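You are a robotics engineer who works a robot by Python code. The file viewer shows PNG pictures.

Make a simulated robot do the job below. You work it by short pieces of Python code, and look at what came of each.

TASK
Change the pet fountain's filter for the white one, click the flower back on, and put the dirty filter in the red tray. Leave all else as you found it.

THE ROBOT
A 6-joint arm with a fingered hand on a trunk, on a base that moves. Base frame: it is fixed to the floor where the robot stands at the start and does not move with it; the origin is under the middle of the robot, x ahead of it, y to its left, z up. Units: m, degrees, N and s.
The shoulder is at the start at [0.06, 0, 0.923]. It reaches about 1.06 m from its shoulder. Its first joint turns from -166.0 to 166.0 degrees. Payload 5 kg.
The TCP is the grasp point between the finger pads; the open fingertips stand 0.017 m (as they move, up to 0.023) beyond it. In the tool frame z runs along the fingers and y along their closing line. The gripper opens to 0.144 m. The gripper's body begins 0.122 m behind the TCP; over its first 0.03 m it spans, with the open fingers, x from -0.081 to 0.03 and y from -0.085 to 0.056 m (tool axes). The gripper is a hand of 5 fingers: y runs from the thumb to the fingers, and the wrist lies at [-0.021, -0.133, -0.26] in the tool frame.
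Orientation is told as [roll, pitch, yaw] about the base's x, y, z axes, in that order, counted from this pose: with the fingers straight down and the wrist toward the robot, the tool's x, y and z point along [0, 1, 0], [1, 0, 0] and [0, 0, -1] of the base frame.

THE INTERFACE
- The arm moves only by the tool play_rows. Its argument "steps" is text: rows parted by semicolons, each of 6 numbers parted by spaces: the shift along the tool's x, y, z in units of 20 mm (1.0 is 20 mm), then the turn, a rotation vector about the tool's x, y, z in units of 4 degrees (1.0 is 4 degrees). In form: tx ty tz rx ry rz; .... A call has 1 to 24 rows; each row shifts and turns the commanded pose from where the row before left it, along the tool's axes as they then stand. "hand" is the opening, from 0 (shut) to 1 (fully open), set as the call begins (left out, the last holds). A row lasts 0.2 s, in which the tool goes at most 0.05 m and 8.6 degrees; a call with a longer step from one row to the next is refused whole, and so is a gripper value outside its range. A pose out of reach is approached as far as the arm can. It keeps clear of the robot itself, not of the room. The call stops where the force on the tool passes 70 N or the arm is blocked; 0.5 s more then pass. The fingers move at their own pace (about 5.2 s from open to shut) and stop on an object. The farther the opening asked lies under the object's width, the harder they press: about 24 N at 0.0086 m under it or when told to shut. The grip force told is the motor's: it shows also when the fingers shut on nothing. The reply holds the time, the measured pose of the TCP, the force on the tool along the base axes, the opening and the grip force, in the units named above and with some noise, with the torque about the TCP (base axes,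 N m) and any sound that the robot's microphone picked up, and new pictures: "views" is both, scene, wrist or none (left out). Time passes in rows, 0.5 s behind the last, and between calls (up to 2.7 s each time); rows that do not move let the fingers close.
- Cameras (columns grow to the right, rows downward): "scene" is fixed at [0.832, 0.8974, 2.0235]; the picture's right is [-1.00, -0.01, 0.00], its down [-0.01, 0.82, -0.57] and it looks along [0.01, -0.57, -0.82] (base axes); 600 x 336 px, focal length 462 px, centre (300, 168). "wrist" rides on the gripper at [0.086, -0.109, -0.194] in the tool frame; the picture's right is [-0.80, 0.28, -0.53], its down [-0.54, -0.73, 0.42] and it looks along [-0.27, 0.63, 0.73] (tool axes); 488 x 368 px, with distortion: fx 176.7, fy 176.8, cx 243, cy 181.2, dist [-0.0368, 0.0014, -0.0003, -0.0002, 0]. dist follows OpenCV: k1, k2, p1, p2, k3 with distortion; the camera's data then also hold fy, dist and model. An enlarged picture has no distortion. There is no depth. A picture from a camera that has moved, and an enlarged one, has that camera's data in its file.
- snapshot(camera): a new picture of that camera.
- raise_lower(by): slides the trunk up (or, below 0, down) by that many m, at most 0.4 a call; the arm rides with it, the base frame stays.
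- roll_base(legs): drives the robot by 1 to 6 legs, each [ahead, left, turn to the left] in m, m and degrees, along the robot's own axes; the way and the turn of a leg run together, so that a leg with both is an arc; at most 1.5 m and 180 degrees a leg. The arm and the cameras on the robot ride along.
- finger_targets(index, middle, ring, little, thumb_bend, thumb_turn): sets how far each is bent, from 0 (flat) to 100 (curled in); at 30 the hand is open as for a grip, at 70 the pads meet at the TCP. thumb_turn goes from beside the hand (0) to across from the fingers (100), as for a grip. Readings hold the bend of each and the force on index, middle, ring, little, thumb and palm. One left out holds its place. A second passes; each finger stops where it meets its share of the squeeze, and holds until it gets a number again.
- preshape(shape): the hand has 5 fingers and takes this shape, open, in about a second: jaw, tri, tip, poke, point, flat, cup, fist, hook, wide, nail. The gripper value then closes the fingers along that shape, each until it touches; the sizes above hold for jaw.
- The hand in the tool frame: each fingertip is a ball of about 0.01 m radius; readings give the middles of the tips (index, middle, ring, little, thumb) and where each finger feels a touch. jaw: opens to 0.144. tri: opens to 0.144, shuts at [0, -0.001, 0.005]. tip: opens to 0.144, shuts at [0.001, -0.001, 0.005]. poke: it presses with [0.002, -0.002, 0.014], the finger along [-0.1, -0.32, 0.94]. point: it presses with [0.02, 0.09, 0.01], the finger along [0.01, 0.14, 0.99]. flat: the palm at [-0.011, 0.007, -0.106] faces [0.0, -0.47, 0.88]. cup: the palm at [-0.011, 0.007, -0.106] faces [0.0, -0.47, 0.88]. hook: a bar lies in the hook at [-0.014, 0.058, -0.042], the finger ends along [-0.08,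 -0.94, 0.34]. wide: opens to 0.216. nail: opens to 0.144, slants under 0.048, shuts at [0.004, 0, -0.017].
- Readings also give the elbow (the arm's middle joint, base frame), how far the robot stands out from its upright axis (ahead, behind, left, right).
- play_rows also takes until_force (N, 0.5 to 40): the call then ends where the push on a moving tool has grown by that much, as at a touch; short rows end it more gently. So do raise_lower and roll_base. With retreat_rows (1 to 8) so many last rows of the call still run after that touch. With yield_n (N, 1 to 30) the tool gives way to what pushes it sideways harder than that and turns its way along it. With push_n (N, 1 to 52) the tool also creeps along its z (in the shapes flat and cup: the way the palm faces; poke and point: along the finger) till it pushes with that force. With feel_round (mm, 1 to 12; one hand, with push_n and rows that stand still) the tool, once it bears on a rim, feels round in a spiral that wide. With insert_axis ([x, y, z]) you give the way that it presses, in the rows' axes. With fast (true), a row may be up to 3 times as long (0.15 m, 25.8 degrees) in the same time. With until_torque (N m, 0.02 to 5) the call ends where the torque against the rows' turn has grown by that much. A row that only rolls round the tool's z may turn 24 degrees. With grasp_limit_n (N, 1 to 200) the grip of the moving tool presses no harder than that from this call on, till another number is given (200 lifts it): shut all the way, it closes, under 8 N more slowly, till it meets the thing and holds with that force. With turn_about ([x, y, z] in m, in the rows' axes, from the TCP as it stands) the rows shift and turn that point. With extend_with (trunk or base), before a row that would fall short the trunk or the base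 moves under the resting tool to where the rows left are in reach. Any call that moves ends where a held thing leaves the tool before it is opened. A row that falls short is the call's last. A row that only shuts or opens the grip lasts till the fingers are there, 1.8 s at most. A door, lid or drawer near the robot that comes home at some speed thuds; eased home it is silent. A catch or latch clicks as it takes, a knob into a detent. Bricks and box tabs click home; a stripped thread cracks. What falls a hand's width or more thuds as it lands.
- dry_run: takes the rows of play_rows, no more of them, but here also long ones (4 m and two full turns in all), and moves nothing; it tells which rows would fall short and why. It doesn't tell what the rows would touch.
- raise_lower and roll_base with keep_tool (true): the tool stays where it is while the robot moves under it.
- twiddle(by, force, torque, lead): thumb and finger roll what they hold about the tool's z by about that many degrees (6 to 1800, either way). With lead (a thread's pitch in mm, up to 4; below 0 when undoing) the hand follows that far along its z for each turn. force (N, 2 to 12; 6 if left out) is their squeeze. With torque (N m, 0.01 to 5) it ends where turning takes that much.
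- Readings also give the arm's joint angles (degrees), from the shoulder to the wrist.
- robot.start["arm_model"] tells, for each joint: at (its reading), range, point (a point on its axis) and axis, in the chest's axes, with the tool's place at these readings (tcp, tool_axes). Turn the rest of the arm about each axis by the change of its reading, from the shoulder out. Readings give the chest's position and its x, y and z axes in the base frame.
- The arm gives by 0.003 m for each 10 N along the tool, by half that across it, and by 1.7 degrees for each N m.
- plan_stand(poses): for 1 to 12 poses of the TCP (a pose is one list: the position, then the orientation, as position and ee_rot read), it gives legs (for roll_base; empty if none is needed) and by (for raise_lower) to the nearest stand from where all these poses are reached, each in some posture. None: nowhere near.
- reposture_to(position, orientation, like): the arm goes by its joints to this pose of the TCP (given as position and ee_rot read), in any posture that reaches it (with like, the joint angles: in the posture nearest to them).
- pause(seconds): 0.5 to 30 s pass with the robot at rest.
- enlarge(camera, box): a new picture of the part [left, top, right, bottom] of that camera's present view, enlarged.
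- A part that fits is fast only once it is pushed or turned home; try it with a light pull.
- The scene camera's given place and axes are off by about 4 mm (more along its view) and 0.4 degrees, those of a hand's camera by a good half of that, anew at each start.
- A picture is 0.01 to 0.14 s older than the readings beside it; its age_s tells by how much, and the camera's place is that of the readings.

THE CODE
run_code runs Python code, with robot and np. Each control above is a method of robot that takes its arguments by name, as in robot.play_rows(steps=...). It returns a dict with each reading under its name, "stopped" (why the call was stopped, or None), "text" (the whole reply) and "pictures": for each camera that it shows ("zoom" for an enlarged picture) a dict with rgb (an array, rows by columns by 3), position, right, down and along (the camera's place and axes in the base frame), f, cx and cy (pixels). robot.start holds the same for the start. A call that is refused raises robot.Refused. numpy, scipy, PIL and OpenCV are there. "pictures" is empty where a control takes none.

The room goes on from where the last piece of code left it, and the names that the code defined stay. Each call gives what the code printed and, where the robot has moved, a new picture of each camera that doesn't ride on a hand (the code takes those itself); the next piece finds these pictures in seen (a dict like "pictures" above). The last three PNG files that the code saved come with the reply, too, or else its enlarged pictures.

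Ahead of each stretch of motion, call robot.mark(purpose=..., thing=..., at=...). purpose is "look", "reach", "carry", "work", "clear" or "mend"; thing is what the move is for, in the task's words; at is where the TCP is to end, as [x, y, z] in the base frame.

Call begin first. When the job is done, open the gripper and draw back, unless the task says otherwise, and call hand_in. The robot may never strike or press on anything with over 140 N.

Request:
begin()

```text
The code runs in /workdir/runs/start0.
t: 0.0
position: [0.4669, -0.2684, 0.9477]
ee_rot: [-0.1, 0.0, 0.0]
force: [0.9, -0.3, 0.5]
ft_torque: [-0.01, 0.02, -0.04]
width: 0.144
gripper_force: 0.0
shape: jaw
bend: [30.0, 30.0, 30.0, 30.0, 30.0, 97.0]
finger forces: [0.0, 0.0, 0.0, 0.1, 0.0, 0.1]
fingertips: [[0.0091, 0.0809, 0.0049], [-0.0163, 0.0818, 0.0057], [-0.0385, 0.0827, 0.0], [-0.0609, 0.08, -0.0262], [-0.0007, -0.0823, 0.003]]
joint angles: [46.6, -7.6, 0.0, 112.9, 16.9, 61.4, -78.7]
elbow: [0.0559, 0.0072, 1.2774]
trunk travel left (down, up): [-0.332, 0.258]
robot x, y, heading: [-0.0024, -0.0007, -0.1]
stands out: [0.575, 0.319, 0.319, 0.357]
chest position: [0.0003, -0.0005, 0.924]
chest axes: [[1.0, 0.0, -0.0003], [0.0, 1.0, 0.0002], [0.0003, -0.0002, 1.0]]
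at 0 s; pictures: scene
```

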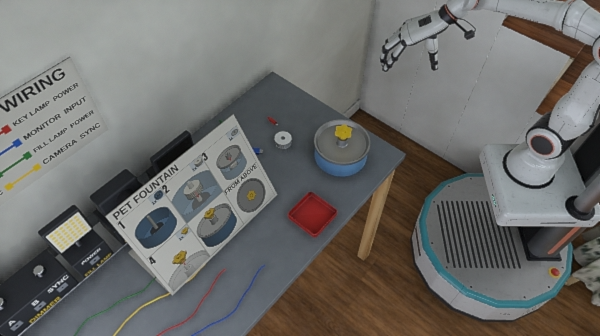

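```python
from PIL import Image
def sv(d,name,k=None):
    p=d['pictures']; k=k or list(p)[0]
    Image.fromarray(np.asarray(p[k]['rgb']).astype('uint8')).save(name); return p[k]
print(robot.start['text']); print(robot.start['arm_model'])
a=sv(robot.enlarge(camera='scene',box=[100,105,290,300]),'a.png')
b=sv(robot.enlarge(camera='scene',box=[250,100,400,250]),'b.png')
c=sv(robot.snapshot(camera='wrist'),'c.png')
for p in (a,b,c): print({k:(v if k!='rgb' else v.shape) for k,v in p.items()})
```

```text
t: 0.0
position: [0.4669, -0.2684, 0.9477]
ee_rot: [-0.1, 0.0, 0.0]
force: [0.9, -0.3, 0.5]
ft_torque: [-0.01, 0.02, -0.04]
width: 0.144
gripper_force: 0.0
shape: jaw
bend: [30.0, 30.0, 30.0, 30.0, 30.0, 97.0]
finger forces: [0.0, 0.0, 0.0, 0.1, 0.0, 0.1]
fingertips: [[0.0091, 0.0809, 0.0049], [-0.0163, 0.0818, 0.0057], [-0.0385, 0.0827, 0.0], [-0.0609, 0.08, -0.0262], [-0.0007, -0.0823, 0.003]]
joint angles: [46.6, -7.6, 0.0, 112.9, 16.9, 61.4, -78.7]
elbow: [0.0559, 0.0072, 1.2774]
trunk travel left (down, up): [-0.332, 0.258]
robot x, y, heading: [-0.0024, -0.0007, -0.1]
stands out: [0.575, 0.319, 0.319, 0.357]
chest position: [0.0003, -0.0005, 0.924]
chest axes: [[1.0, 0.0, -0.0003], [0.0, 1.0, 0.0002], [0.0003, -0.0002, 1.0]]
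{'at': [46.62, -7.61, 0.0, 112.87, 16.92, 61.41, -78.66], 'range': [[-164.0, 164.0], [-84.0, 118.0], [0.0, 0.0], [2.0, 147.0], [-164.0, 164.0], [-164.0, 164.0], [-172.0, 172.0]], 'point': [[0.0597, 0.0002, -0.1714], [0.0597, 0.0002, 0.0003], [0.05, 0.0105, 0.1054], [0.054, 0.0062, 0.3561], [0.1481, -0.0934, 0.3593], [0.333, -0.289, 0.286], [0.3751, -0.289, 0.2301]], 'axis': [[0.0003, -0.0002, -1.0], [0.7268, 0.6869, 0.0001], [0.0, 0.0, 0.0], [0.7268, 0.6869, 0.0001], [0.6628, -0.7012, -0.2628], [0.979, 0.1702, 0.1118], [0.6021, -0.0001, -0.7984]], 'slides': [False, False, False, False, False, False, False], 'tcp': [0.4664, -0.2677, 0.0259], 'tool_axes': [[0.0001, 1.0, -0.0001], [1.0, -0.0001, 0.0003], [0.0003, -0.0001, -1.0]]}
{'position': array([0.832 , 0.8974, 2.0235]), 'right': array([-1.    , -0.0098,  0.    ]), 'down': array([-0.008 ,  0.8209, -0.5711]), 'along': array([ 0.0056, -0.571 , -0.8209]), 'f': 795.3, 'cx': 480.9, 'cy': 108.6, 'age_s': 0.102, 'rgb': (336, 600, 3)}
{'position': array([0.832 , 0.8974, 2.0235]), 'right': array([-1.    , -0.0098,  0.    ]), 'down': array([-0.008 ,  0.8209, -0.5711]), 'along': array([ 0.0056, -0.571 , -0.8209]), 'f': 1033.9, 'cx': 244.0, 'cy': 152.3, 'age_s': 0.102, 'rgb': (336, 600, 3)}
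{'position': array([ 0.3577, -0.1821,  1.1427]), 'right': array([ 0.2845, -0.7965,  0.5335]), 'down': array([-0.7254, -0.5428, -0.4234]), 'along': array([ 0.6268, -0.2665, -0.7322]), 'f': 176.7, 'cx': 243.0, 'cy': 181.2, 'fy': 176.8, 'dist': array([-0.0368,  0.0014, -0.0003, -0.0002,  0.    ]), 'model': 'radial', 'age_s': 0.129, 'rgb': (368, 488, 3)}
at 0 s; pictures: a.png, b.png, c.png
```

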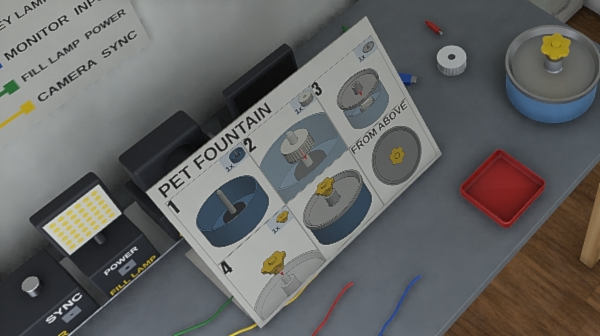

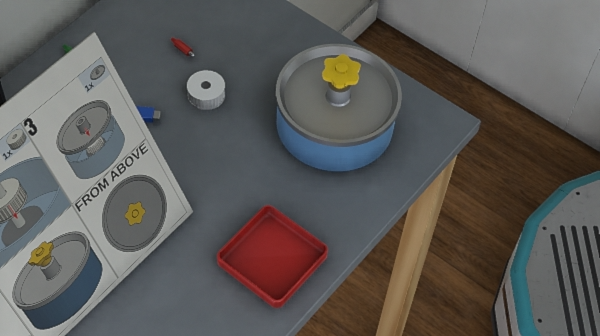

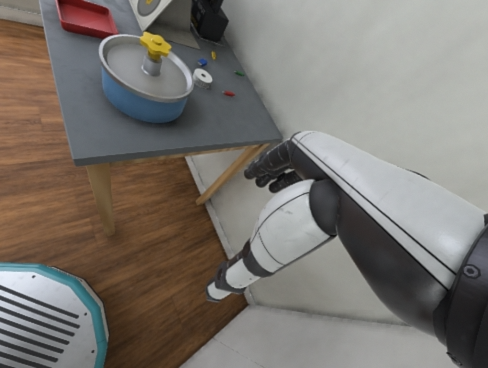

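```python
def big(p,name,s=2):
    im=Image.fromarray(np.asarray(p['rgb']).astype('uint8')); im.resize((im.width*s,im.height*s),Image.LANCZOS).save(name)
def en(cam,box,name,s=2):
    p=robot.enlarge(camera=cam,box=box)['pictures']['zoom']; big(p,name,s); return p
en('scene',[125,160,235,255],'a.png')
en('scene',[185,115,280,215],'b.png')
en('scene',[140,195,250,295],'c.png')
```

```text
at 0 s; pictures: a.png, b.png, c.png
```

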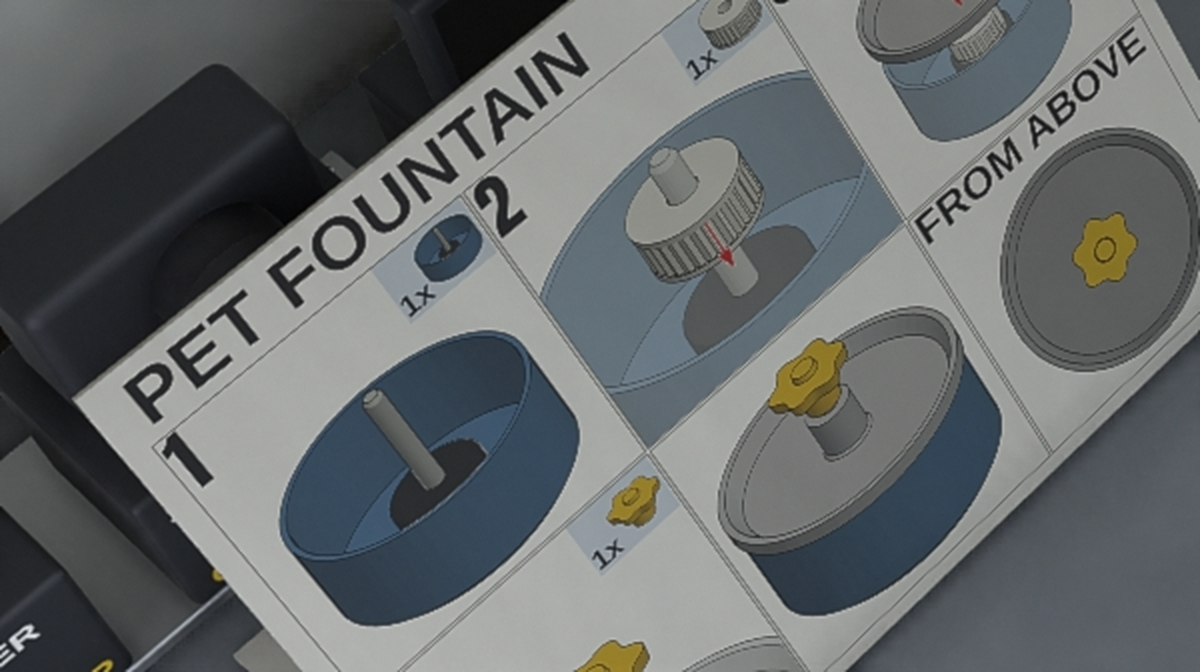

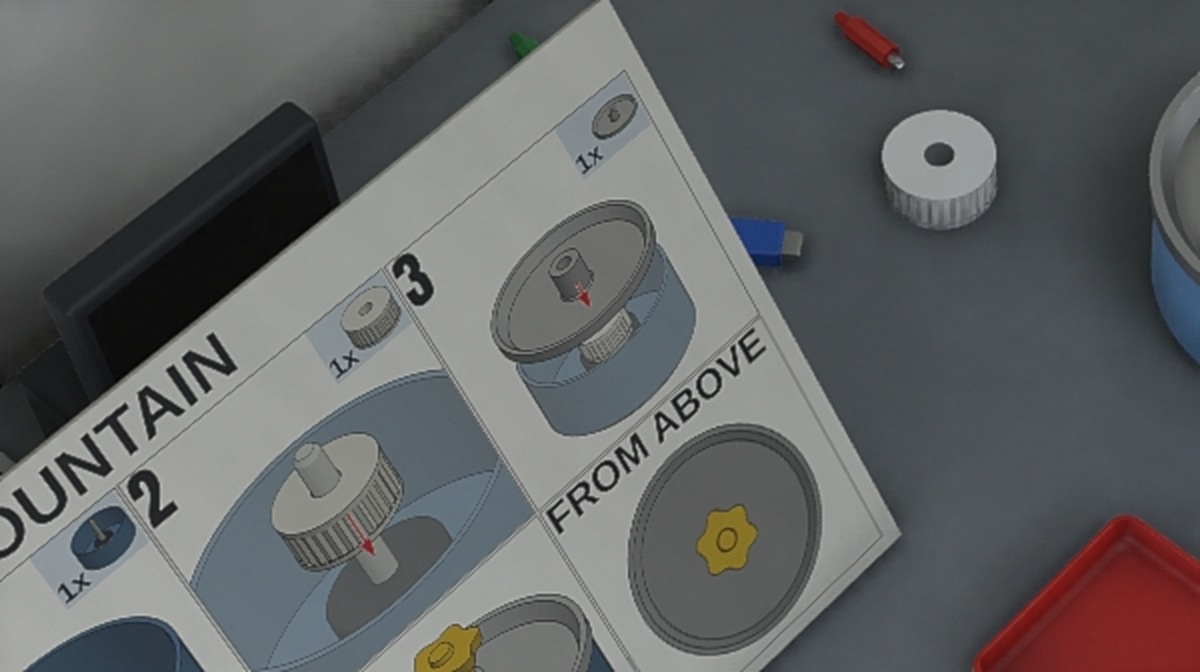

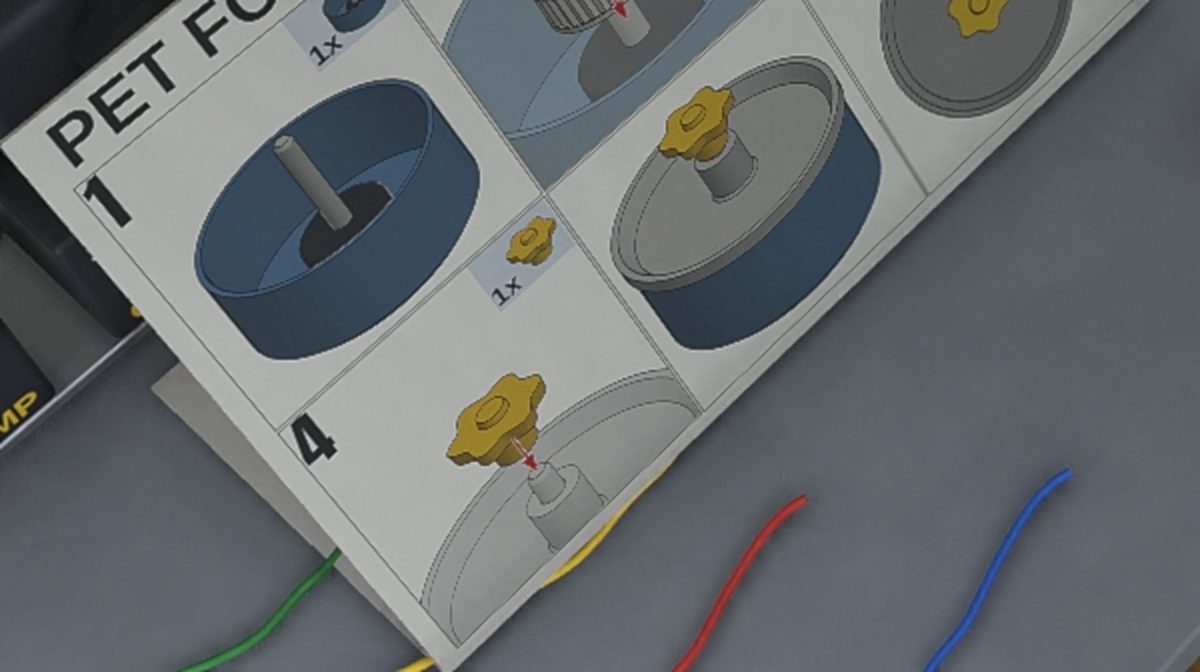

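```python
S1=en('scene',[292,118,392,178],'a.png')
S2=en('scene',[233,112,333,168],'b.png')
W1=en('wrist',[90,20,230,125],'c.png')
for p in (S1,S2,W1): print({k:(v if k!='rgb' else v.shape) for k,v in p.items()})
```

```text
{'position': array([0.832 , 0.8974, 2.0235]), 'right': array([-1.    , -0.0098,  0.    ]), 'down': array([-0.008 ,  0.8209, -0.5711]), 'along': array([ 0.0056, -0.571 , -0.8209]), 'f': 2584.8, 'cx': 64.8, 'cy': 280.0, 'age_s': 0.102, 'rgb': (336, 600, 3)}
{'position': array([0.832 , 0.8974, 2.0235]), 'right': array([-1.    , -0.0098,  0.    ]), 'down': array([-0.008 ,  0.8209, -0.5711]), 'along': array([ 0.0056, -0.571 , -0.8209]), 'f': 2769.5, 'cx': 402.0, 'cy': 336.0, 'age_s': 0.102, 'rgb': (336, 600, 3)}
{'position': array([ 0.3577, -0.1821,  1.1427]), 'right': array([ 0.2845, -0.7965,  0.5335]), 'down': array([-0.7254, -0.5428, -0.4234]), 'along': array([ 0.6268, -0.2665, -0.7322]), 'f': 572.3, 'cx': 528.6, 'cy': 554.9, 'age_s': 0.129, 'rgb': (372, 488, 3)}
at 0 s; pictures: a.png, b.png, c.png
```

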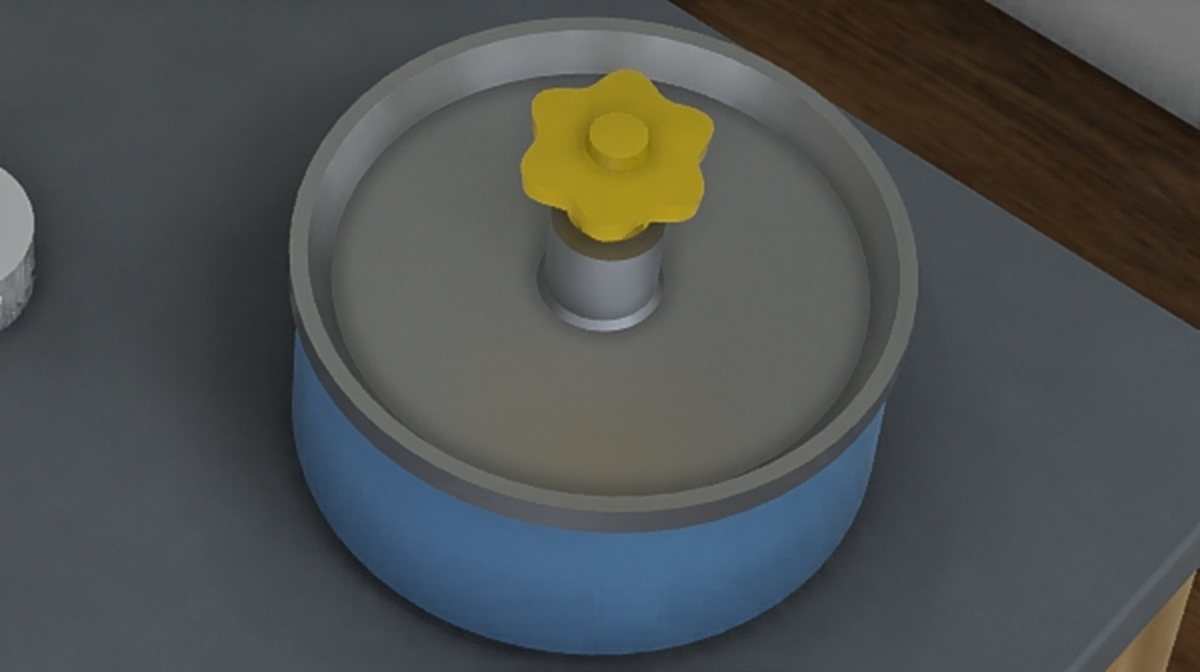

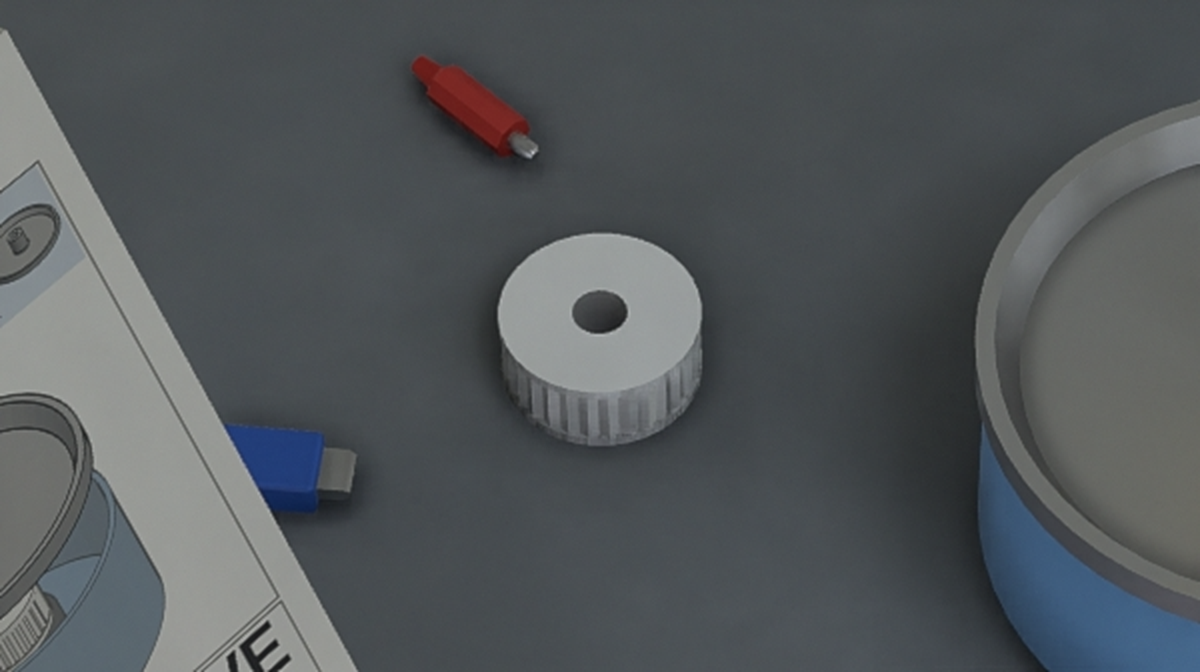

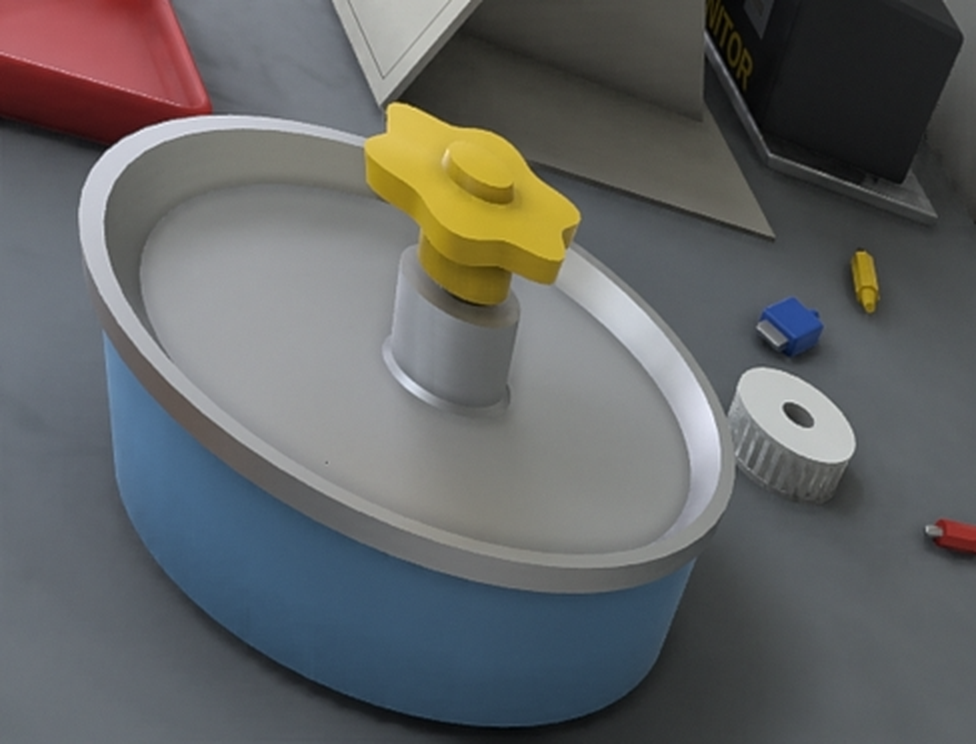

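```python
def ray(p,u,v,s=2):
    d=p['along']+p['right']*(u/s-p['cx'])/p['f']+p['down']*(v/s-p['cy'])/p['f']
    return np.array(p['position']),d/np.linalg.norm(d)
def tri(*rs):
    A=np.zeros((3,3));b=np.zeros(3)
    for o,d in rs:
        M=np.eye(3)-np.outer(d,d);A+=M;b+=M@o
    x=np.linalg.solve(A,b)
    return x.round(4),[round(float(np.linalg.norm(np.cross(x-o,d))),4) for o,d in rs]
def onz(p,u,v,z,s=2):
    o,d=ray(p,u,v,s); return o+d*(z-o[2])/d[2]
def proj(p,X,s=2):
    X=np.asarray(X)-p['position']; z=X@p['along']
    return np.stack([(X@p['right']/z*p['f']+p['cx'])*s,(X@p['down']/z*p['f']+p['cy'])*s],-1)
np.set_printoptions(precision=4,suppress=True)
print('flower',tri(ray(S1,618,134),ray(W1,481,163)))
print('filter',tri(ray(S2,600,311),ray(W1,797,414)))
print('redtip',tri(ray(S2,533,152),ray(W1,927,531)))
from scipy.optimize import least_squares
def circ(obs,x0):
    def res(x):
        r=[]
        for p,pts in obs:
            for u,v in pts:
                q=onz(p,u,v,x[2]); r.append(np.hypot(q[0]-x[0],q[1]-x[1])-x[3])
        return r
    s=least_squares(res,x0); return s.x,np.abs(s.fun).max()
print('rim',circ([(S1,[(290,255),(590,17),(918,270),(620,511),(380,80),(800,85),(400,447),(830,444)]),(W1,[(80,210),(220,115),(735,460),(580,566),(300,476),(650,300),(150,358)])],[.7,0,.85,.09]))
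print('filtertop',circ([(S2,[(498,312),(600,233),(702,312),(600,392)]),(W1,[(736,390),(765,367),(856,440),(828,463)])],[.9,0,.75,.03]))
print('bowl bottom',circ([(S1,[(600,655),(400,590),(800,578),(320,500)]),(W1,[(520,727),(300,670),(160,560),(620,695)])],[.7,0,.75,.09]))
```

```text
flower (array([0.7062, 0.0023, 0.9363]), [0.0034, 0.0034])
filter (array([ 0.896 , -0.0533,  0.8254]), [0.0031, 0.0031])
redtip (array([ 0.9185, -0.1263,  0.8071]), [0.0024, 0.0024])
rim (array([0.7057, 0.0007, 0.8822, 0.0888]), np.float64(0.004426348922868958))
filtertop (array([ 0.8956, -0.0541,  0.825 ,  0.0287]), np.float64(0.004236080159114659))
bowl bottom (array([ 0.7049, -0.0004,  0.8039,  0.0828]), np.float64(0.004733848023695586))
at 0 s; pictures: none, as the robot has not moved
```

```python
import cv2
S3=en('scene',[200,60,420,260],'a.png')
def topview(p,z,xr,yr,res=0.001,name='b.png'):
    xs=np.arange(xr[1],xr[0],-res); ys=np.arange(yr[1],yr[0],-res)
    X,Y=np.meshgrid(xs,ys,indexing='ij')
    uv=proj(p,np.stack([X,Y,np.full_like(X,z)],-1),1)-0.5
    im=cv2.remap(np.asarray(p['rgb']).astype('uint8'),uv[...,0].astype('f'),uv[...,1].astype('f'),cv2.INTER_CUBIC)
    for x in np.arange(np.ceil(xr[0]*10)/10,xr[1],0.1):
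        r=int((xr[1]-x)/res); cv2.line(im,(0,r),(im.shape[1],r),(0,255,0),1); cv2.putText(im,'x%.1f'%x,(2,r-2),0,0.5,(0,255,0))
    for y in np.arange(np.ceil(yr[0]*10)/10,yr[1],0.1):
        c=int((yr[1]-y)/res); cv2.line(im,(c,0),(c,im.shape[0]),(0,255,0),1); cv2.putText(im,'y%.1f'%y,(c+2,12),0,0.5,(0,255,0))
    Image.fromarray(im).save(name)
topview(S3,0.80,(0.45,1.2),(-0.35,0.5))
en('wrist',[190,120,330,310],'c.png')
for nm,(u,v,z) in dict(p1=(628,70,.932),p2=(712,122,.932),p3=(697,205,.932),p4=(608,228,.932),p5=(523,175,.932),p6=(538,93,.932)).items():
    q=onz(S1,u,v,z); c0=onz(S1,618,134,.9363); d=q-c0; print(nm,q,np.hypot(*d[:2]),np.degrees(np.arctan2(d[1],d[0])))
print(onz(S1,552,222,.9),onz(S1,665,222,.9), onz(S1,538,280,.87),onz(S1,663,280,.87))
def zat(p,u,v,c,r):
    # height at which ray first meets the vertical cylinder
    o,d=ray(p,u,v); a=d[:2]@d[:2]; e=o[:2]-c; b=2*e@d[:2]; cc=e@e-r*r; D=b*b-4*a*cc
    t=(-b-np.sqrt(max(D,0)))/(2*a); return (o+t*d).round(4),D>0
cw=onz(W1,481,163,.9363)[:2]; print(cw)
print('hub top',zat(W1,452,322,cw,.0155),'hub bot',zat(W1,440,400,cw,.0155),'skirt',zat(W1,436,410,cw,.018))
print('flower neck bottom',zat(W1,458,297,cw,.011))
print('petal',zat(W1,556,262,cw,.027),zat(W1,553,284,cw,.027))
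print('rim',zat(W1,400,522,cw,.0888),zat(W1,398,552,cw,.0888))
```

```text
p1 [ 0.7038 -0.0275  0.932 ] 0.026706364395793342 -99.15721791264231
p2 [ 0.6817 -0.0092  0.932 ] 0.027569214905894614 -163.03113202207865
p3 [0.6873 0.0199 0.932 ] 0.02953340083007503 134.5907060737592
p4 [0.7117 0.028  0.932 ] 0.029420184052663577 82.8785285702344
p5 [0.734  0.0099 0.932 ] 0.028182829619504357 23.1455988399492
p6 [ 0.7289 -0.0191  0.932 ] 0.027451161995868594 -40.66252178401141
[0.7236 0.0006 0.9   ] [0.6923 0.0003 0.9   ] [ 0.7255 -0.0024  0.87  ] [ 0.6901 -0.0028  0.87  ]
[0.7015 0.003 ]
hub top (array([ 0.6875, -0.0036,  0.8984]), np.True_) hub bot (array([ 0.6875, -0.0036,  0.8722]), np.True_) skirt (array([ 0.685 , -0.0042,  0.8701]), np.True_)
flower neck bottom (array([ 0.6917, -0.0019,  0.9036]), np.True_)
petal (array([ 0.6977, -0.0237,  0.9294]), np.True_) (array([ 0.6985, -0.0238,  0.9226]), np.True_)
rim (array([ 0.6209, -0.0343,  0.8842]), np.True_) (array([ 0.6211, -0.0347,  0.8739]), np.True_)
at 0 s; pictures: a.png, b.png, c.png
```

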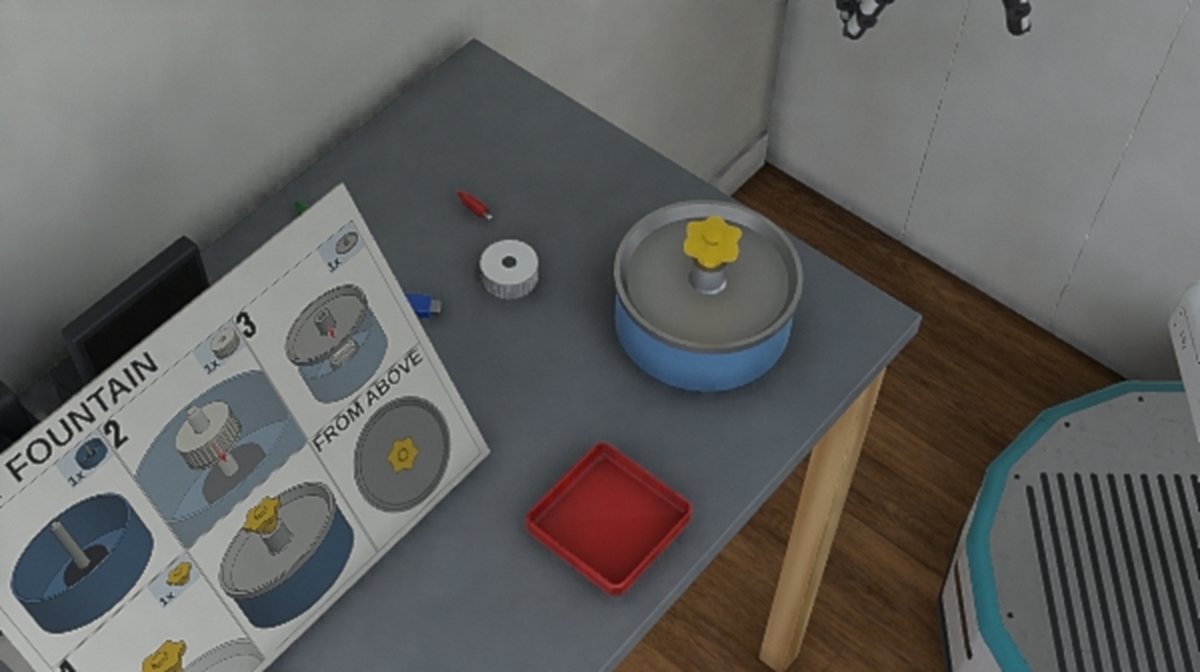

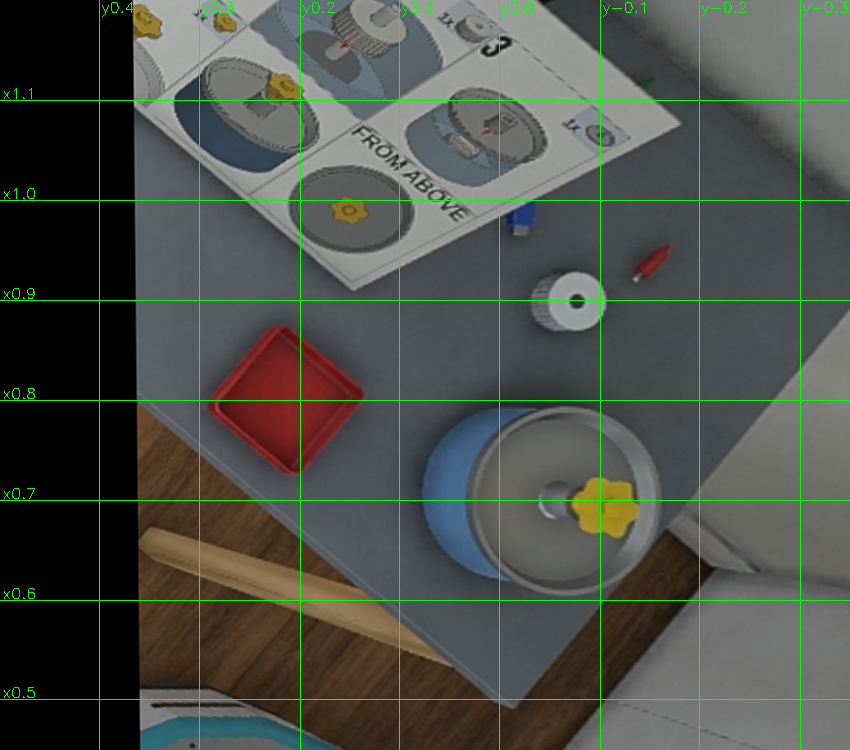

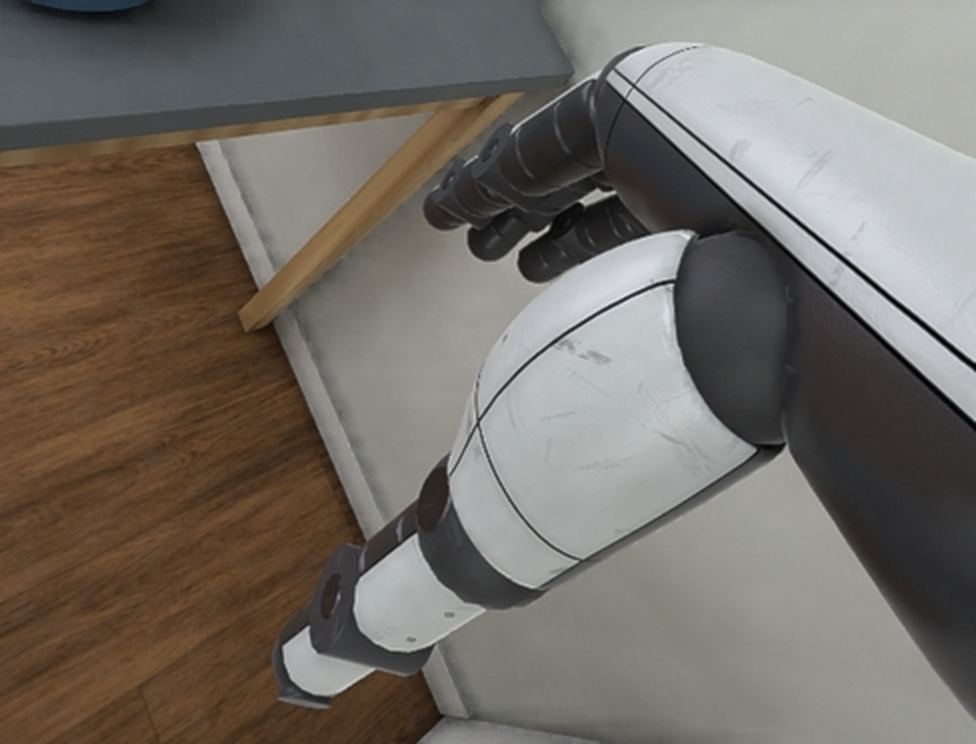

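```python
from scipy.spatial.transform import Rotation as Ro, Slerp
R0=np.array([[0,1,0],[1,0,0],[0,0,-1.]]).T
def Rm(e): return Ro.from_euler('xyz',e,degrees=True).as_matrix()@R0
last=robot.start
print([k for k in last.keys()])
def fmt(rows): return '; '.join(' '.join('%.4f'%v for v in r) for r in rows)
def rows_from(poses,p,R):
    rows=[]
    for q,Q in poses:
        rows.append(np.r_[R.T@(q-p)/0.02,Ro.from_matrix(R.T@Q).as_rotvec(degrees=True)/4]); p,R=q,Q
    return rows
def path(wps,e=None,step=0.03,rad=0.03,start=None,minrows=1):
    p=np.array(last['position'],float) if start is None else np.array(start[0],float)
    R=Rm(last['ee_rot'] if start is None else start[1]); Q=R if e is None else Rm(e)
    P=[p]+[np.array(w,float) for w in wps]; pts=[P[0]]
    for i in range(1,len(P)-1):
        a,b,c=P[i-1:i+2]; la,lc=np.linalg.norm(a-b),np.linalg.norm(c-b); r=min(rad,la/2,lc/2)
        A=b+(a-b)*r/la; C=b+(c-b)*r/lc
        pts+=[(1-t)**2*A+2*t*(1-t)*b+t*t*C for t in np.linspace(0,1,12)]
    pts.append(P[-1]); pts=np.array(pts); s=np.r_[0,np.cumsum(np.linalg.norm(np.diff(pts,axis=0),axis=1)+1e-9)]
    ang=np.degrees(Ro.from_matrix(R.T@Q).magnitude())
    n=int(min(24,max(minrows,np.ceil(1.35*s[-1]/step),np.ceil(1.35*ang/6))))
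    t=np.arange(1,n+1)/n; u=0.35*t+0.65*(3*t*t-2*t**3)
    sl=Slerp([0,1],Ro.from_matrix([R,Q]))
    poses=[(np.array([np.interp(x*s[-1],s,pts[:,k]) for k in range(3)]),sl(min(x,1)).as_matrix()) for x in u]
    return rows_from(poses,p,R)
def show(r):
    print('\n'.join(l for l in r['text'].split('\n') if not l.startswith(('elbow','trunk travel','stands out','chest axes','robot x')))); print('stopped:',r['stopped']); print()
def play(rows,quiet=False,**k):
    global last
    last=robot.play_rows(steps=fmt(rows),**k)
    if not quiet: show(last)
    return last
Z=[np.zeros(6)]
E=[0,0,-10]
PS=[[.706,.001,.93],[.706,.001,.825],[.706,.001,1.0],[.825,-.19,.83],[.825,-.19,.97],[.897,-.055,.818],[.897,-.055,.96],[.8,.225,.82],[.84,.07,.83]]
print(robot.plan_stand(poses=[p+E for p in PS])['text'])
print(robot.dry_run(steps=fmt(rows_from([(np.array(p),Rm(E)) for p in PS],np.array(last['position']),Rm(last['ee_rot']))))['text'])
```

```text
['stopped', 'text', 't', 'position', 'ee_rot', 'force', 'ft_torque', 'width', 'gripper_force', 'shape', 'bend', 'finger forces', 'fingertips', 'joint angles', 'elbow', 'trunk travel left (down, up)', 'robot x, y, heading', 'stands out', 'chest position', 'chest axes', 'pictures', 'arm_model']
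legs: [[0.15, 0.0, 0.0]]
by: 0.0
every row is in reach
fingertips at the last pose, as now bent (base frame): [[0.921, 0.065, 0.826], [0.918, 0.041, 0.825], [0.915, 0.018, 0.831], [0.908, -0.003, 0.857], [0.758, 0.085, 0.828]]
at 0 s; pictures: scene
```

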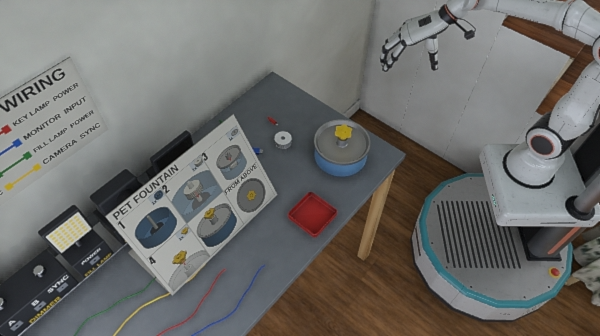

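```python
AM=robot.start['arm_model']
def fk(q):
    R=np.eye(3); t=np.zeros(3)
    for i in range(7):
        ax=np.array(AM['axis'][i]); 
        if not ax.any(): continue
        Ri=Ro.from_rotvec(ax/np.linalg.norm(ax)*np.radians(q[i]-AM['at'][i])).as_matrix(); pt=np.array(AM['point'][i])
        t=t+R@(pt-Ri@pt); R=R@Ri
    return R@np.array(AM['tcp'])+t, R@np.array(AM['tool_axes']).T
def ik(p,e,q0=None,chest=(0,0,.924)):
    q0=np.array(q0 if q0 is not None else last['joint angles'],float)
    def res(q):
        a,R=fk(q); return np.r_[a+chest-np.array(p),0.3*Ro.from_matrix(R.T@Rm(e)).as_rotvec(),1e-6*(q-q0)]
    s=least_squares(res,q0); return s.x.round(1),round(float(np.abs(s.fun[:6]).max()),4)
for p in PS: print(p,ik(p,E))
```

```text
[0.706, 0.001, 0.93] (array([ -0.3,  11. ,  -0. ,  94.8, -21.6,  44.3,   4.7]), 0.0)
[0.706, 0.001, 0.825] (array([ -0.3,  16. ,  -0. , 103.6, -22.2,  28.5,  14.7]), 0.0)
[0.706, 0.001, 1.0] (array([ -0.3,   9.9,   0. ,  86.4, -23.1,  55.4,  -0.7]), 0.0)
[0.825, -0.19, 0.83] (array([ 16.6,  39.3,   0. ,  67.9,  -4.2,  42.1, -21.6]), 0.0)
[0.825, -0.19, 0.97] (array([ 16.6,  38.1,   0. ,  50.2, -12.6,  64.4, -25.6]), 0.0)
[0.897, -0.055, 0.818] (array([  4.3,  49.6,  -0. ,  52.2, -17.8,  48.2,  -4.2]), 0.0)
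[0.897, -0.055, 0.96] (array([  4.3,  54.5,  -0. ,  23.8, -25.3,  76.6, -15.4]), 0.0)
[0.8, 0.225, 0.82] (array([-20.5,  37.6,  -0. ,  72. , -40.3,  47.6,  34.6]), 0.0)
[0.84, 0.07, 0.83] (array([ -6.4,  37.7,  -0. ,  70.4, -27.5,  43.2,  15.1]), 0.0)
at 0 s; pictures: none, as the robot has not moved
```

```python
robot.mark(purpose='reach',thing='flower',at=[.705,.002,.931])
last=robot.preshape(shape='tri'); show(last)
r=play(path([[.66,-.05,.99],[.704,.002,.975]],E,step=0.04,rad=0.05),hand=0.6)
W2=en('wrist',[170,160,310,300],'a.png'); big(robot.snapshot(camera='wrist')['pictures']['wrist'],'b.png')
S4=en('scene',[292,100,392,160],'c.png')
```

```text
t: 0.9
position: [0.4667, -0.2684, 0.9479]
ee_rot: [-0.1, 0.0, -0.1]
force: [-0.3, 0.0, 0.5]
ft_torque: [-0.01, 0.03, -0.02]
width: 0.1439
gripper_force: 0.0
shape: tri
bend: [30.0, 30.0, 94.0, 93.0, 31.0, 97.0]
finger forces: [0.1, 0.0, 0.0, 0.0, 0.1, 0.0]
fingertips: [[0.0131, 0.0808, 0.0049], [-0.0135, 0.0821, 0.006], [-0.0374, -0.0107, -0.0764], [-0.052, -0.0133, -0.081], [-0.0007, -0.0823, 0.003]]
joint angles: [46.6, -7.7, 0.0, 112.9, 16.9, 61.3, -78.6]
chest position: [0.0003, -0.0005, 0.924]
stopped: None

t: 4.7
position: [0.7035, 0.002, 0.9747]
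ee_rot: [0.3, 0.2, -10.0]
force: [0.0, 0.3, 0.3]
ft_torque: [0.04, -0.01, -0.01]
width: 0.0864
gripper_force: 0.0
shape: tri
bend: [46.0, 46.0, 95.0, 96.0, 46.0, 99.0]
finger forces: [0.0, 0.0, 0.0, 0.0, 0.0, 0.1]
fingertips: [[0.0121, 0.0527, 0.0053], [-0.013, 0.0526, 0.0065], [-0.0348, -0.0095, -0.0782], [-0.0507, -0.012, -0.0882], [0.0003, -0.0533, 0.0041]]
joint angles: [-0.3, 9.4, 0.0, 89.9, -22.2, 51.8, 0.8]
joints allow a turn about the tool's z of: [100.0, -110.0]
chest position: [0.0005, 0.0007, 0.9233]
stopped: None
at 5 s; pictures: scene, a.png, b.png, c.png
```

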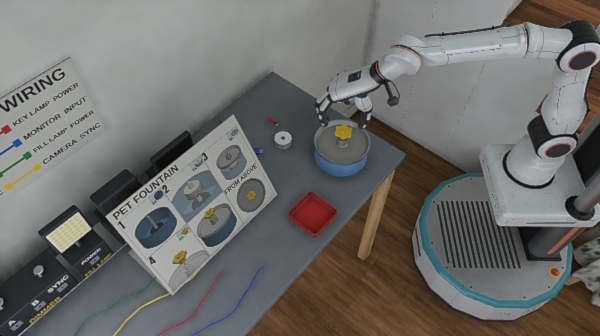

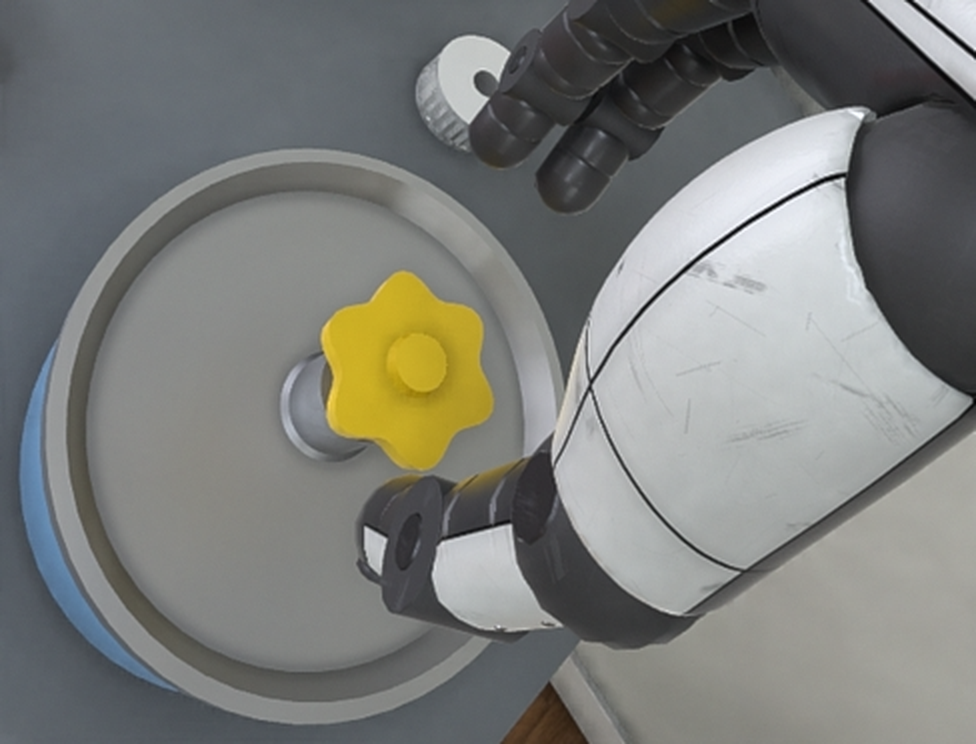

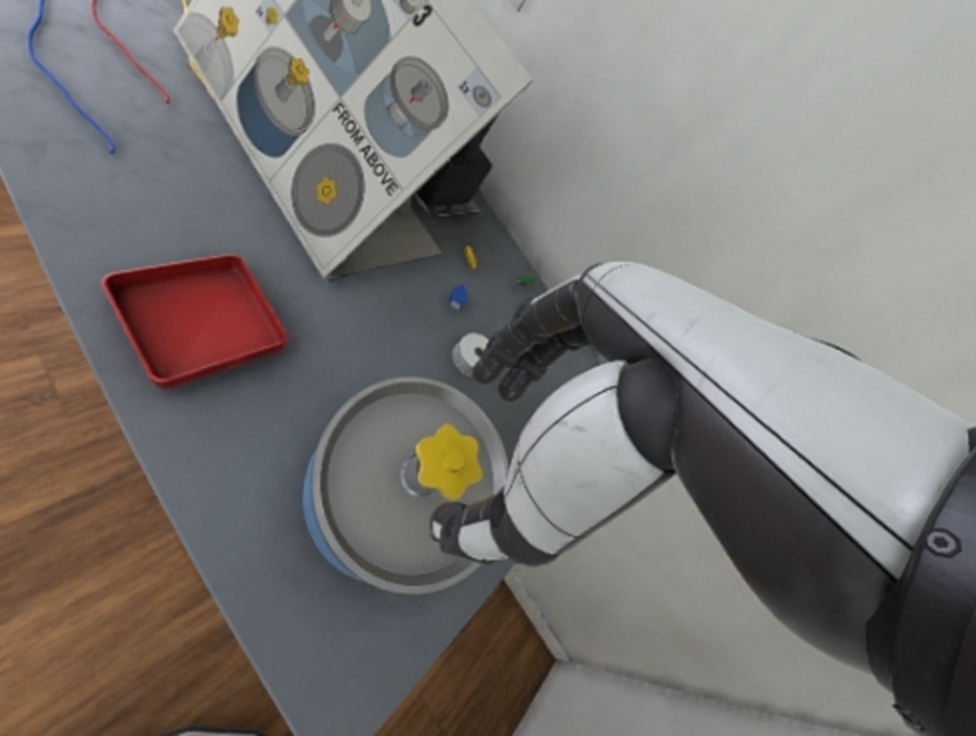

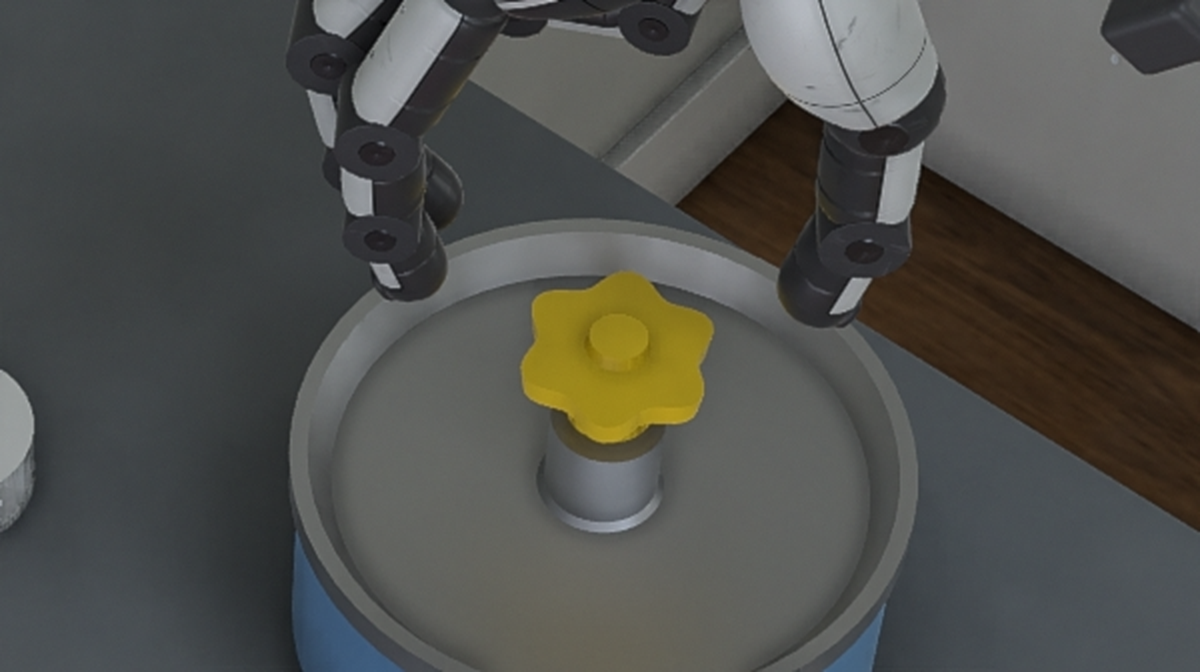

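```python
def pose(r=None):
    r=r or last; return np.array(r['position'],float),Rm(r['ee_rot'])
def tips(r=None):
    r=r or last; p,R=pose(r); return p+np.array(r['fingertips'])@R.T
def corr(p,c):
    M=np.array([p['right'],p['down'],p['along']]).T; M2=M@Ro.from_rotvec(c[3:6]).as_matrix()
    q=dict(p); q['position']=np.array(p['position'])+M@c[:3]; q['right'],q['down'],q['along']=M2.T; return q
isS=lambda p: p['position'][2]>2
T2=tips(); print(T2)
known=[(W2,500,137,T2[0]),(W2,568,181,T2[1]),(S4,412,267,T2[0]),(S4,815,290,T2[4]),(S4,431,198,T2[1])]
pts={'cap':([.705,.002,.936],[(S1,618,134),(W1,481,163),(W2,422,362)]),
     'filt':([.896,-.053,.825],[(S2,600,311),(W1,797,414),(W2,486,84)]),
     'red':([.918,-.126,.807],[(S2,533,152),(W1,927,531)])}
circs={'rim':([.705,.002,.882,.089],[(S1,[(290,255),(590,17),(918,270),(620,511),(380,80),(800,85),(400,447),(830,444)]),(W1,[(80,210),(220,115),(735,460),(580,566),(300,476),(650,300),(150,358)]),(W2,[(305,148),(52,425),(310,724),(150,213),(500,246),(150,665)])]),
 'ftop':([.896,-.053,.825,.0287],[(S2,[(498,312),(600,233),(702,312),(600,392)]),(W1,[(736,390),(765,367),(856,440),(828,463)]),(W2,[(470,35),(437,68)])]),
 'bot':([.705,0,.80,.083],[(S1,[(600,655),(400,590),(800,578),(320,500)]),(W1,[(520,727),(300,670),(160,560),(620,695)]),(W2,[(20,480),(60,607)])])}
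def BA():
    global cS,cW
    x0=np.r_[np.zeros(12),np.concatenate([v[0] for v in pts.values()]),np.concatenate([v[0] for v in circs.values()])]
    def res(x):
        C=lambda p: corr(p,x[:6] if isS(p) else x[6:12])
        r=list(x[:3]/[.004,.004,.006])+list(x[3:6]/np.radians(.4))+list(x[6:9]/.0022)+list(x[9:12]/np.radians(.25))
        for p,u,v,X in known:
            o,d=ray(C(p),u,v); r+=list(np.cross(X-o,d)/.0012)
        i=12
        for k,(g,obs) in pts.items():
            for p,u,v in obs:
                o,d=ray(C(p),u,v); r+=list(np.cross(x[i:i+3]-o,d)/.001)
            i+=3
        for k,(g,obs) in circs.items():
            for p,uv in obs:
                cp=C(p)
                for u,v in uv:
                    q=onz(cp,u,v,x[i+2]); r.append((np.hypot(*(q[:2]-x[i:i+2]))-x[i+3])/.0015)
            i+=4
        return np.array(r)
    s=least_squares(res,x0); x=s.x; cS,cW=x[:6],x[6:12]
    print('S',cS[:3],np.degrees(cS[3:]),'W',cW[:3],np.degrees(cW[3:]),'rms',np.sqrt((s.fun**2).mean()),np.abs(s.fun).max())
    i=12
    for k in pts: print(k,x[i:i+3]); i+=3
    for k in circs: print(k,x[i:i+4]); i+=4
BA()
C=lambda p: corr(p,cS if isS(p) else cW)
c0=onz(C(W2),422,362,.936)
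for u,v in [(404,271),(480,316),(492,413),(424,468),(342,422),(330,325),(440,300),(481,362),(455,432),(338,375),(368,303)]:
    d=onz(C(W2),u,v,.931)-c0; print(np.hypot(*d[:2]).round(4),np.degrees(np.arctan2(d[1],d[0])).round(1))
```

```text
[[ 0.7575  0.0048  0.9693]
 [ 0.753  -0.0199  0.9679]
 [ 0.6883 -0.0311  1.0527]
 [ 0.6831 -0.0464  1.0627]
 [ 0.6511  0.0116  0.9708]]
S [0.0005 0.0003 0.0007] [-0.059   0.3526 -0.2946] W [-0.0016 -0.0003  0.0031] [-0.1251 -0.0271  0.1336] rms 0.40783010900235245 1.3929648099641252
cap [0.6993 0.0003 0.936 ]
filt [ 0.888  -0.0541  0.8253]
red [ 0.91   -0.1261  0.8073]
rim [0.6995 0.0001 0.8831 0.0877]
ftop [ 0.8881 -0.0542  0.8249  0.0283]
bot [0.6989 0.0003 0.8087 0.084 ]
0.0279 19.5
0.0282 -40.5
0.0281 -101.6
0.0275 -160.8
0.0269 140.4
0.0275 83.5
0.0221 -10.7
0.0226 -69.8
0.0218 -130.5
0.0234 113.4
0.0222 54.2
at 5 s; pictures: none, as the robot has not moved
```

```python
robot.mark(purpose='reach',thing='flower',at=[.7007,0,.931])
r=play(path([[.7007,0,.931]],E,step=0.012),hand=0.44)
r=play(Z*6,hand=0.0,grasp_limit_n=20)
G_fl=dict(last)
W3=en('wrist',[200,180,280,260],'a.png')
S5=en('scene',[292,100,392,160],'b.png')
```

```text
t: 6.1
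position: [0.6998, -0.0003, 0.9304]
ee_rot: [-0.3, -0.3, -10.0]
force: [-0.6, 0.1, 0.7]
ft_torque: [-0.04, 0.02, -0.01]
width: 0.0619
gripper_force: 0.0
shape: tri
bend: [52.0, 53.0, 95.0, 96.0, 53.0, 100.0]
finger forces: [0.0, 0.0, 0.0, 0.0, 0.0, 0.0]
fingertips: [[0.0124, 0.042, 0.006], [-0.0131, 0.0412, 0.0059], [-0.0344, -0.0105, -0.0793], [-0.0522, -0.0117, -0.0871], [-0.0002, -0.0425, 0.0043]]
joint angles: [-0.3, 9.5, 0.0, 96.2, -21.9, 44.1, 4.9]
joints allow a turn about the tool's z of: [110.0, -120.0]
chest position: [0.0006, 0.0007, 0.9233]
stopped: None

t: 8.4
position: [0.7002, -0.0004, 0.9309]
ee_rot: [-0.3, -0.3, -10.0]
force: [0.0, 0.0, 0.1]
mean force: [-0.34, -0.2, 0.01]
ft_torque: [0.01, 0.03, -0.02]
width: 0.0435
gripper_force: 19.8
shape: tri
bend: [59.0, 59.0, 100.0, 100.0, 57.0, 100.0]
finger forces: [8.5, 7.8, 0.0, 0.0, 18.0, 0.0]
fingertips: [[0.0126, 0.0307, 0.005], [-0.0132, 0.0306, 0.0047], [-0.0357, -0.0085, -0.0919], [-0.0521, -0.0081, -0.1001], [-0.0001, -0.0338, 0.004]]
touch: [[0.0117, 0.0227, 0.0046], [-0.011, 0.023, 0.0051], -, -, [0.0003, -0.026, 0.0045]]
joint angles: [-0.4, 9.5, 0.0, 96.3, -22.0, 44.0, 5.1]
joints allow a turn about the tool's z of: [110.0, -120.0]
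chest position: [0.0006, 0.0007, 0.9233]
stopped: None
at 8 s; pictures: scene, a.png, b.png
```

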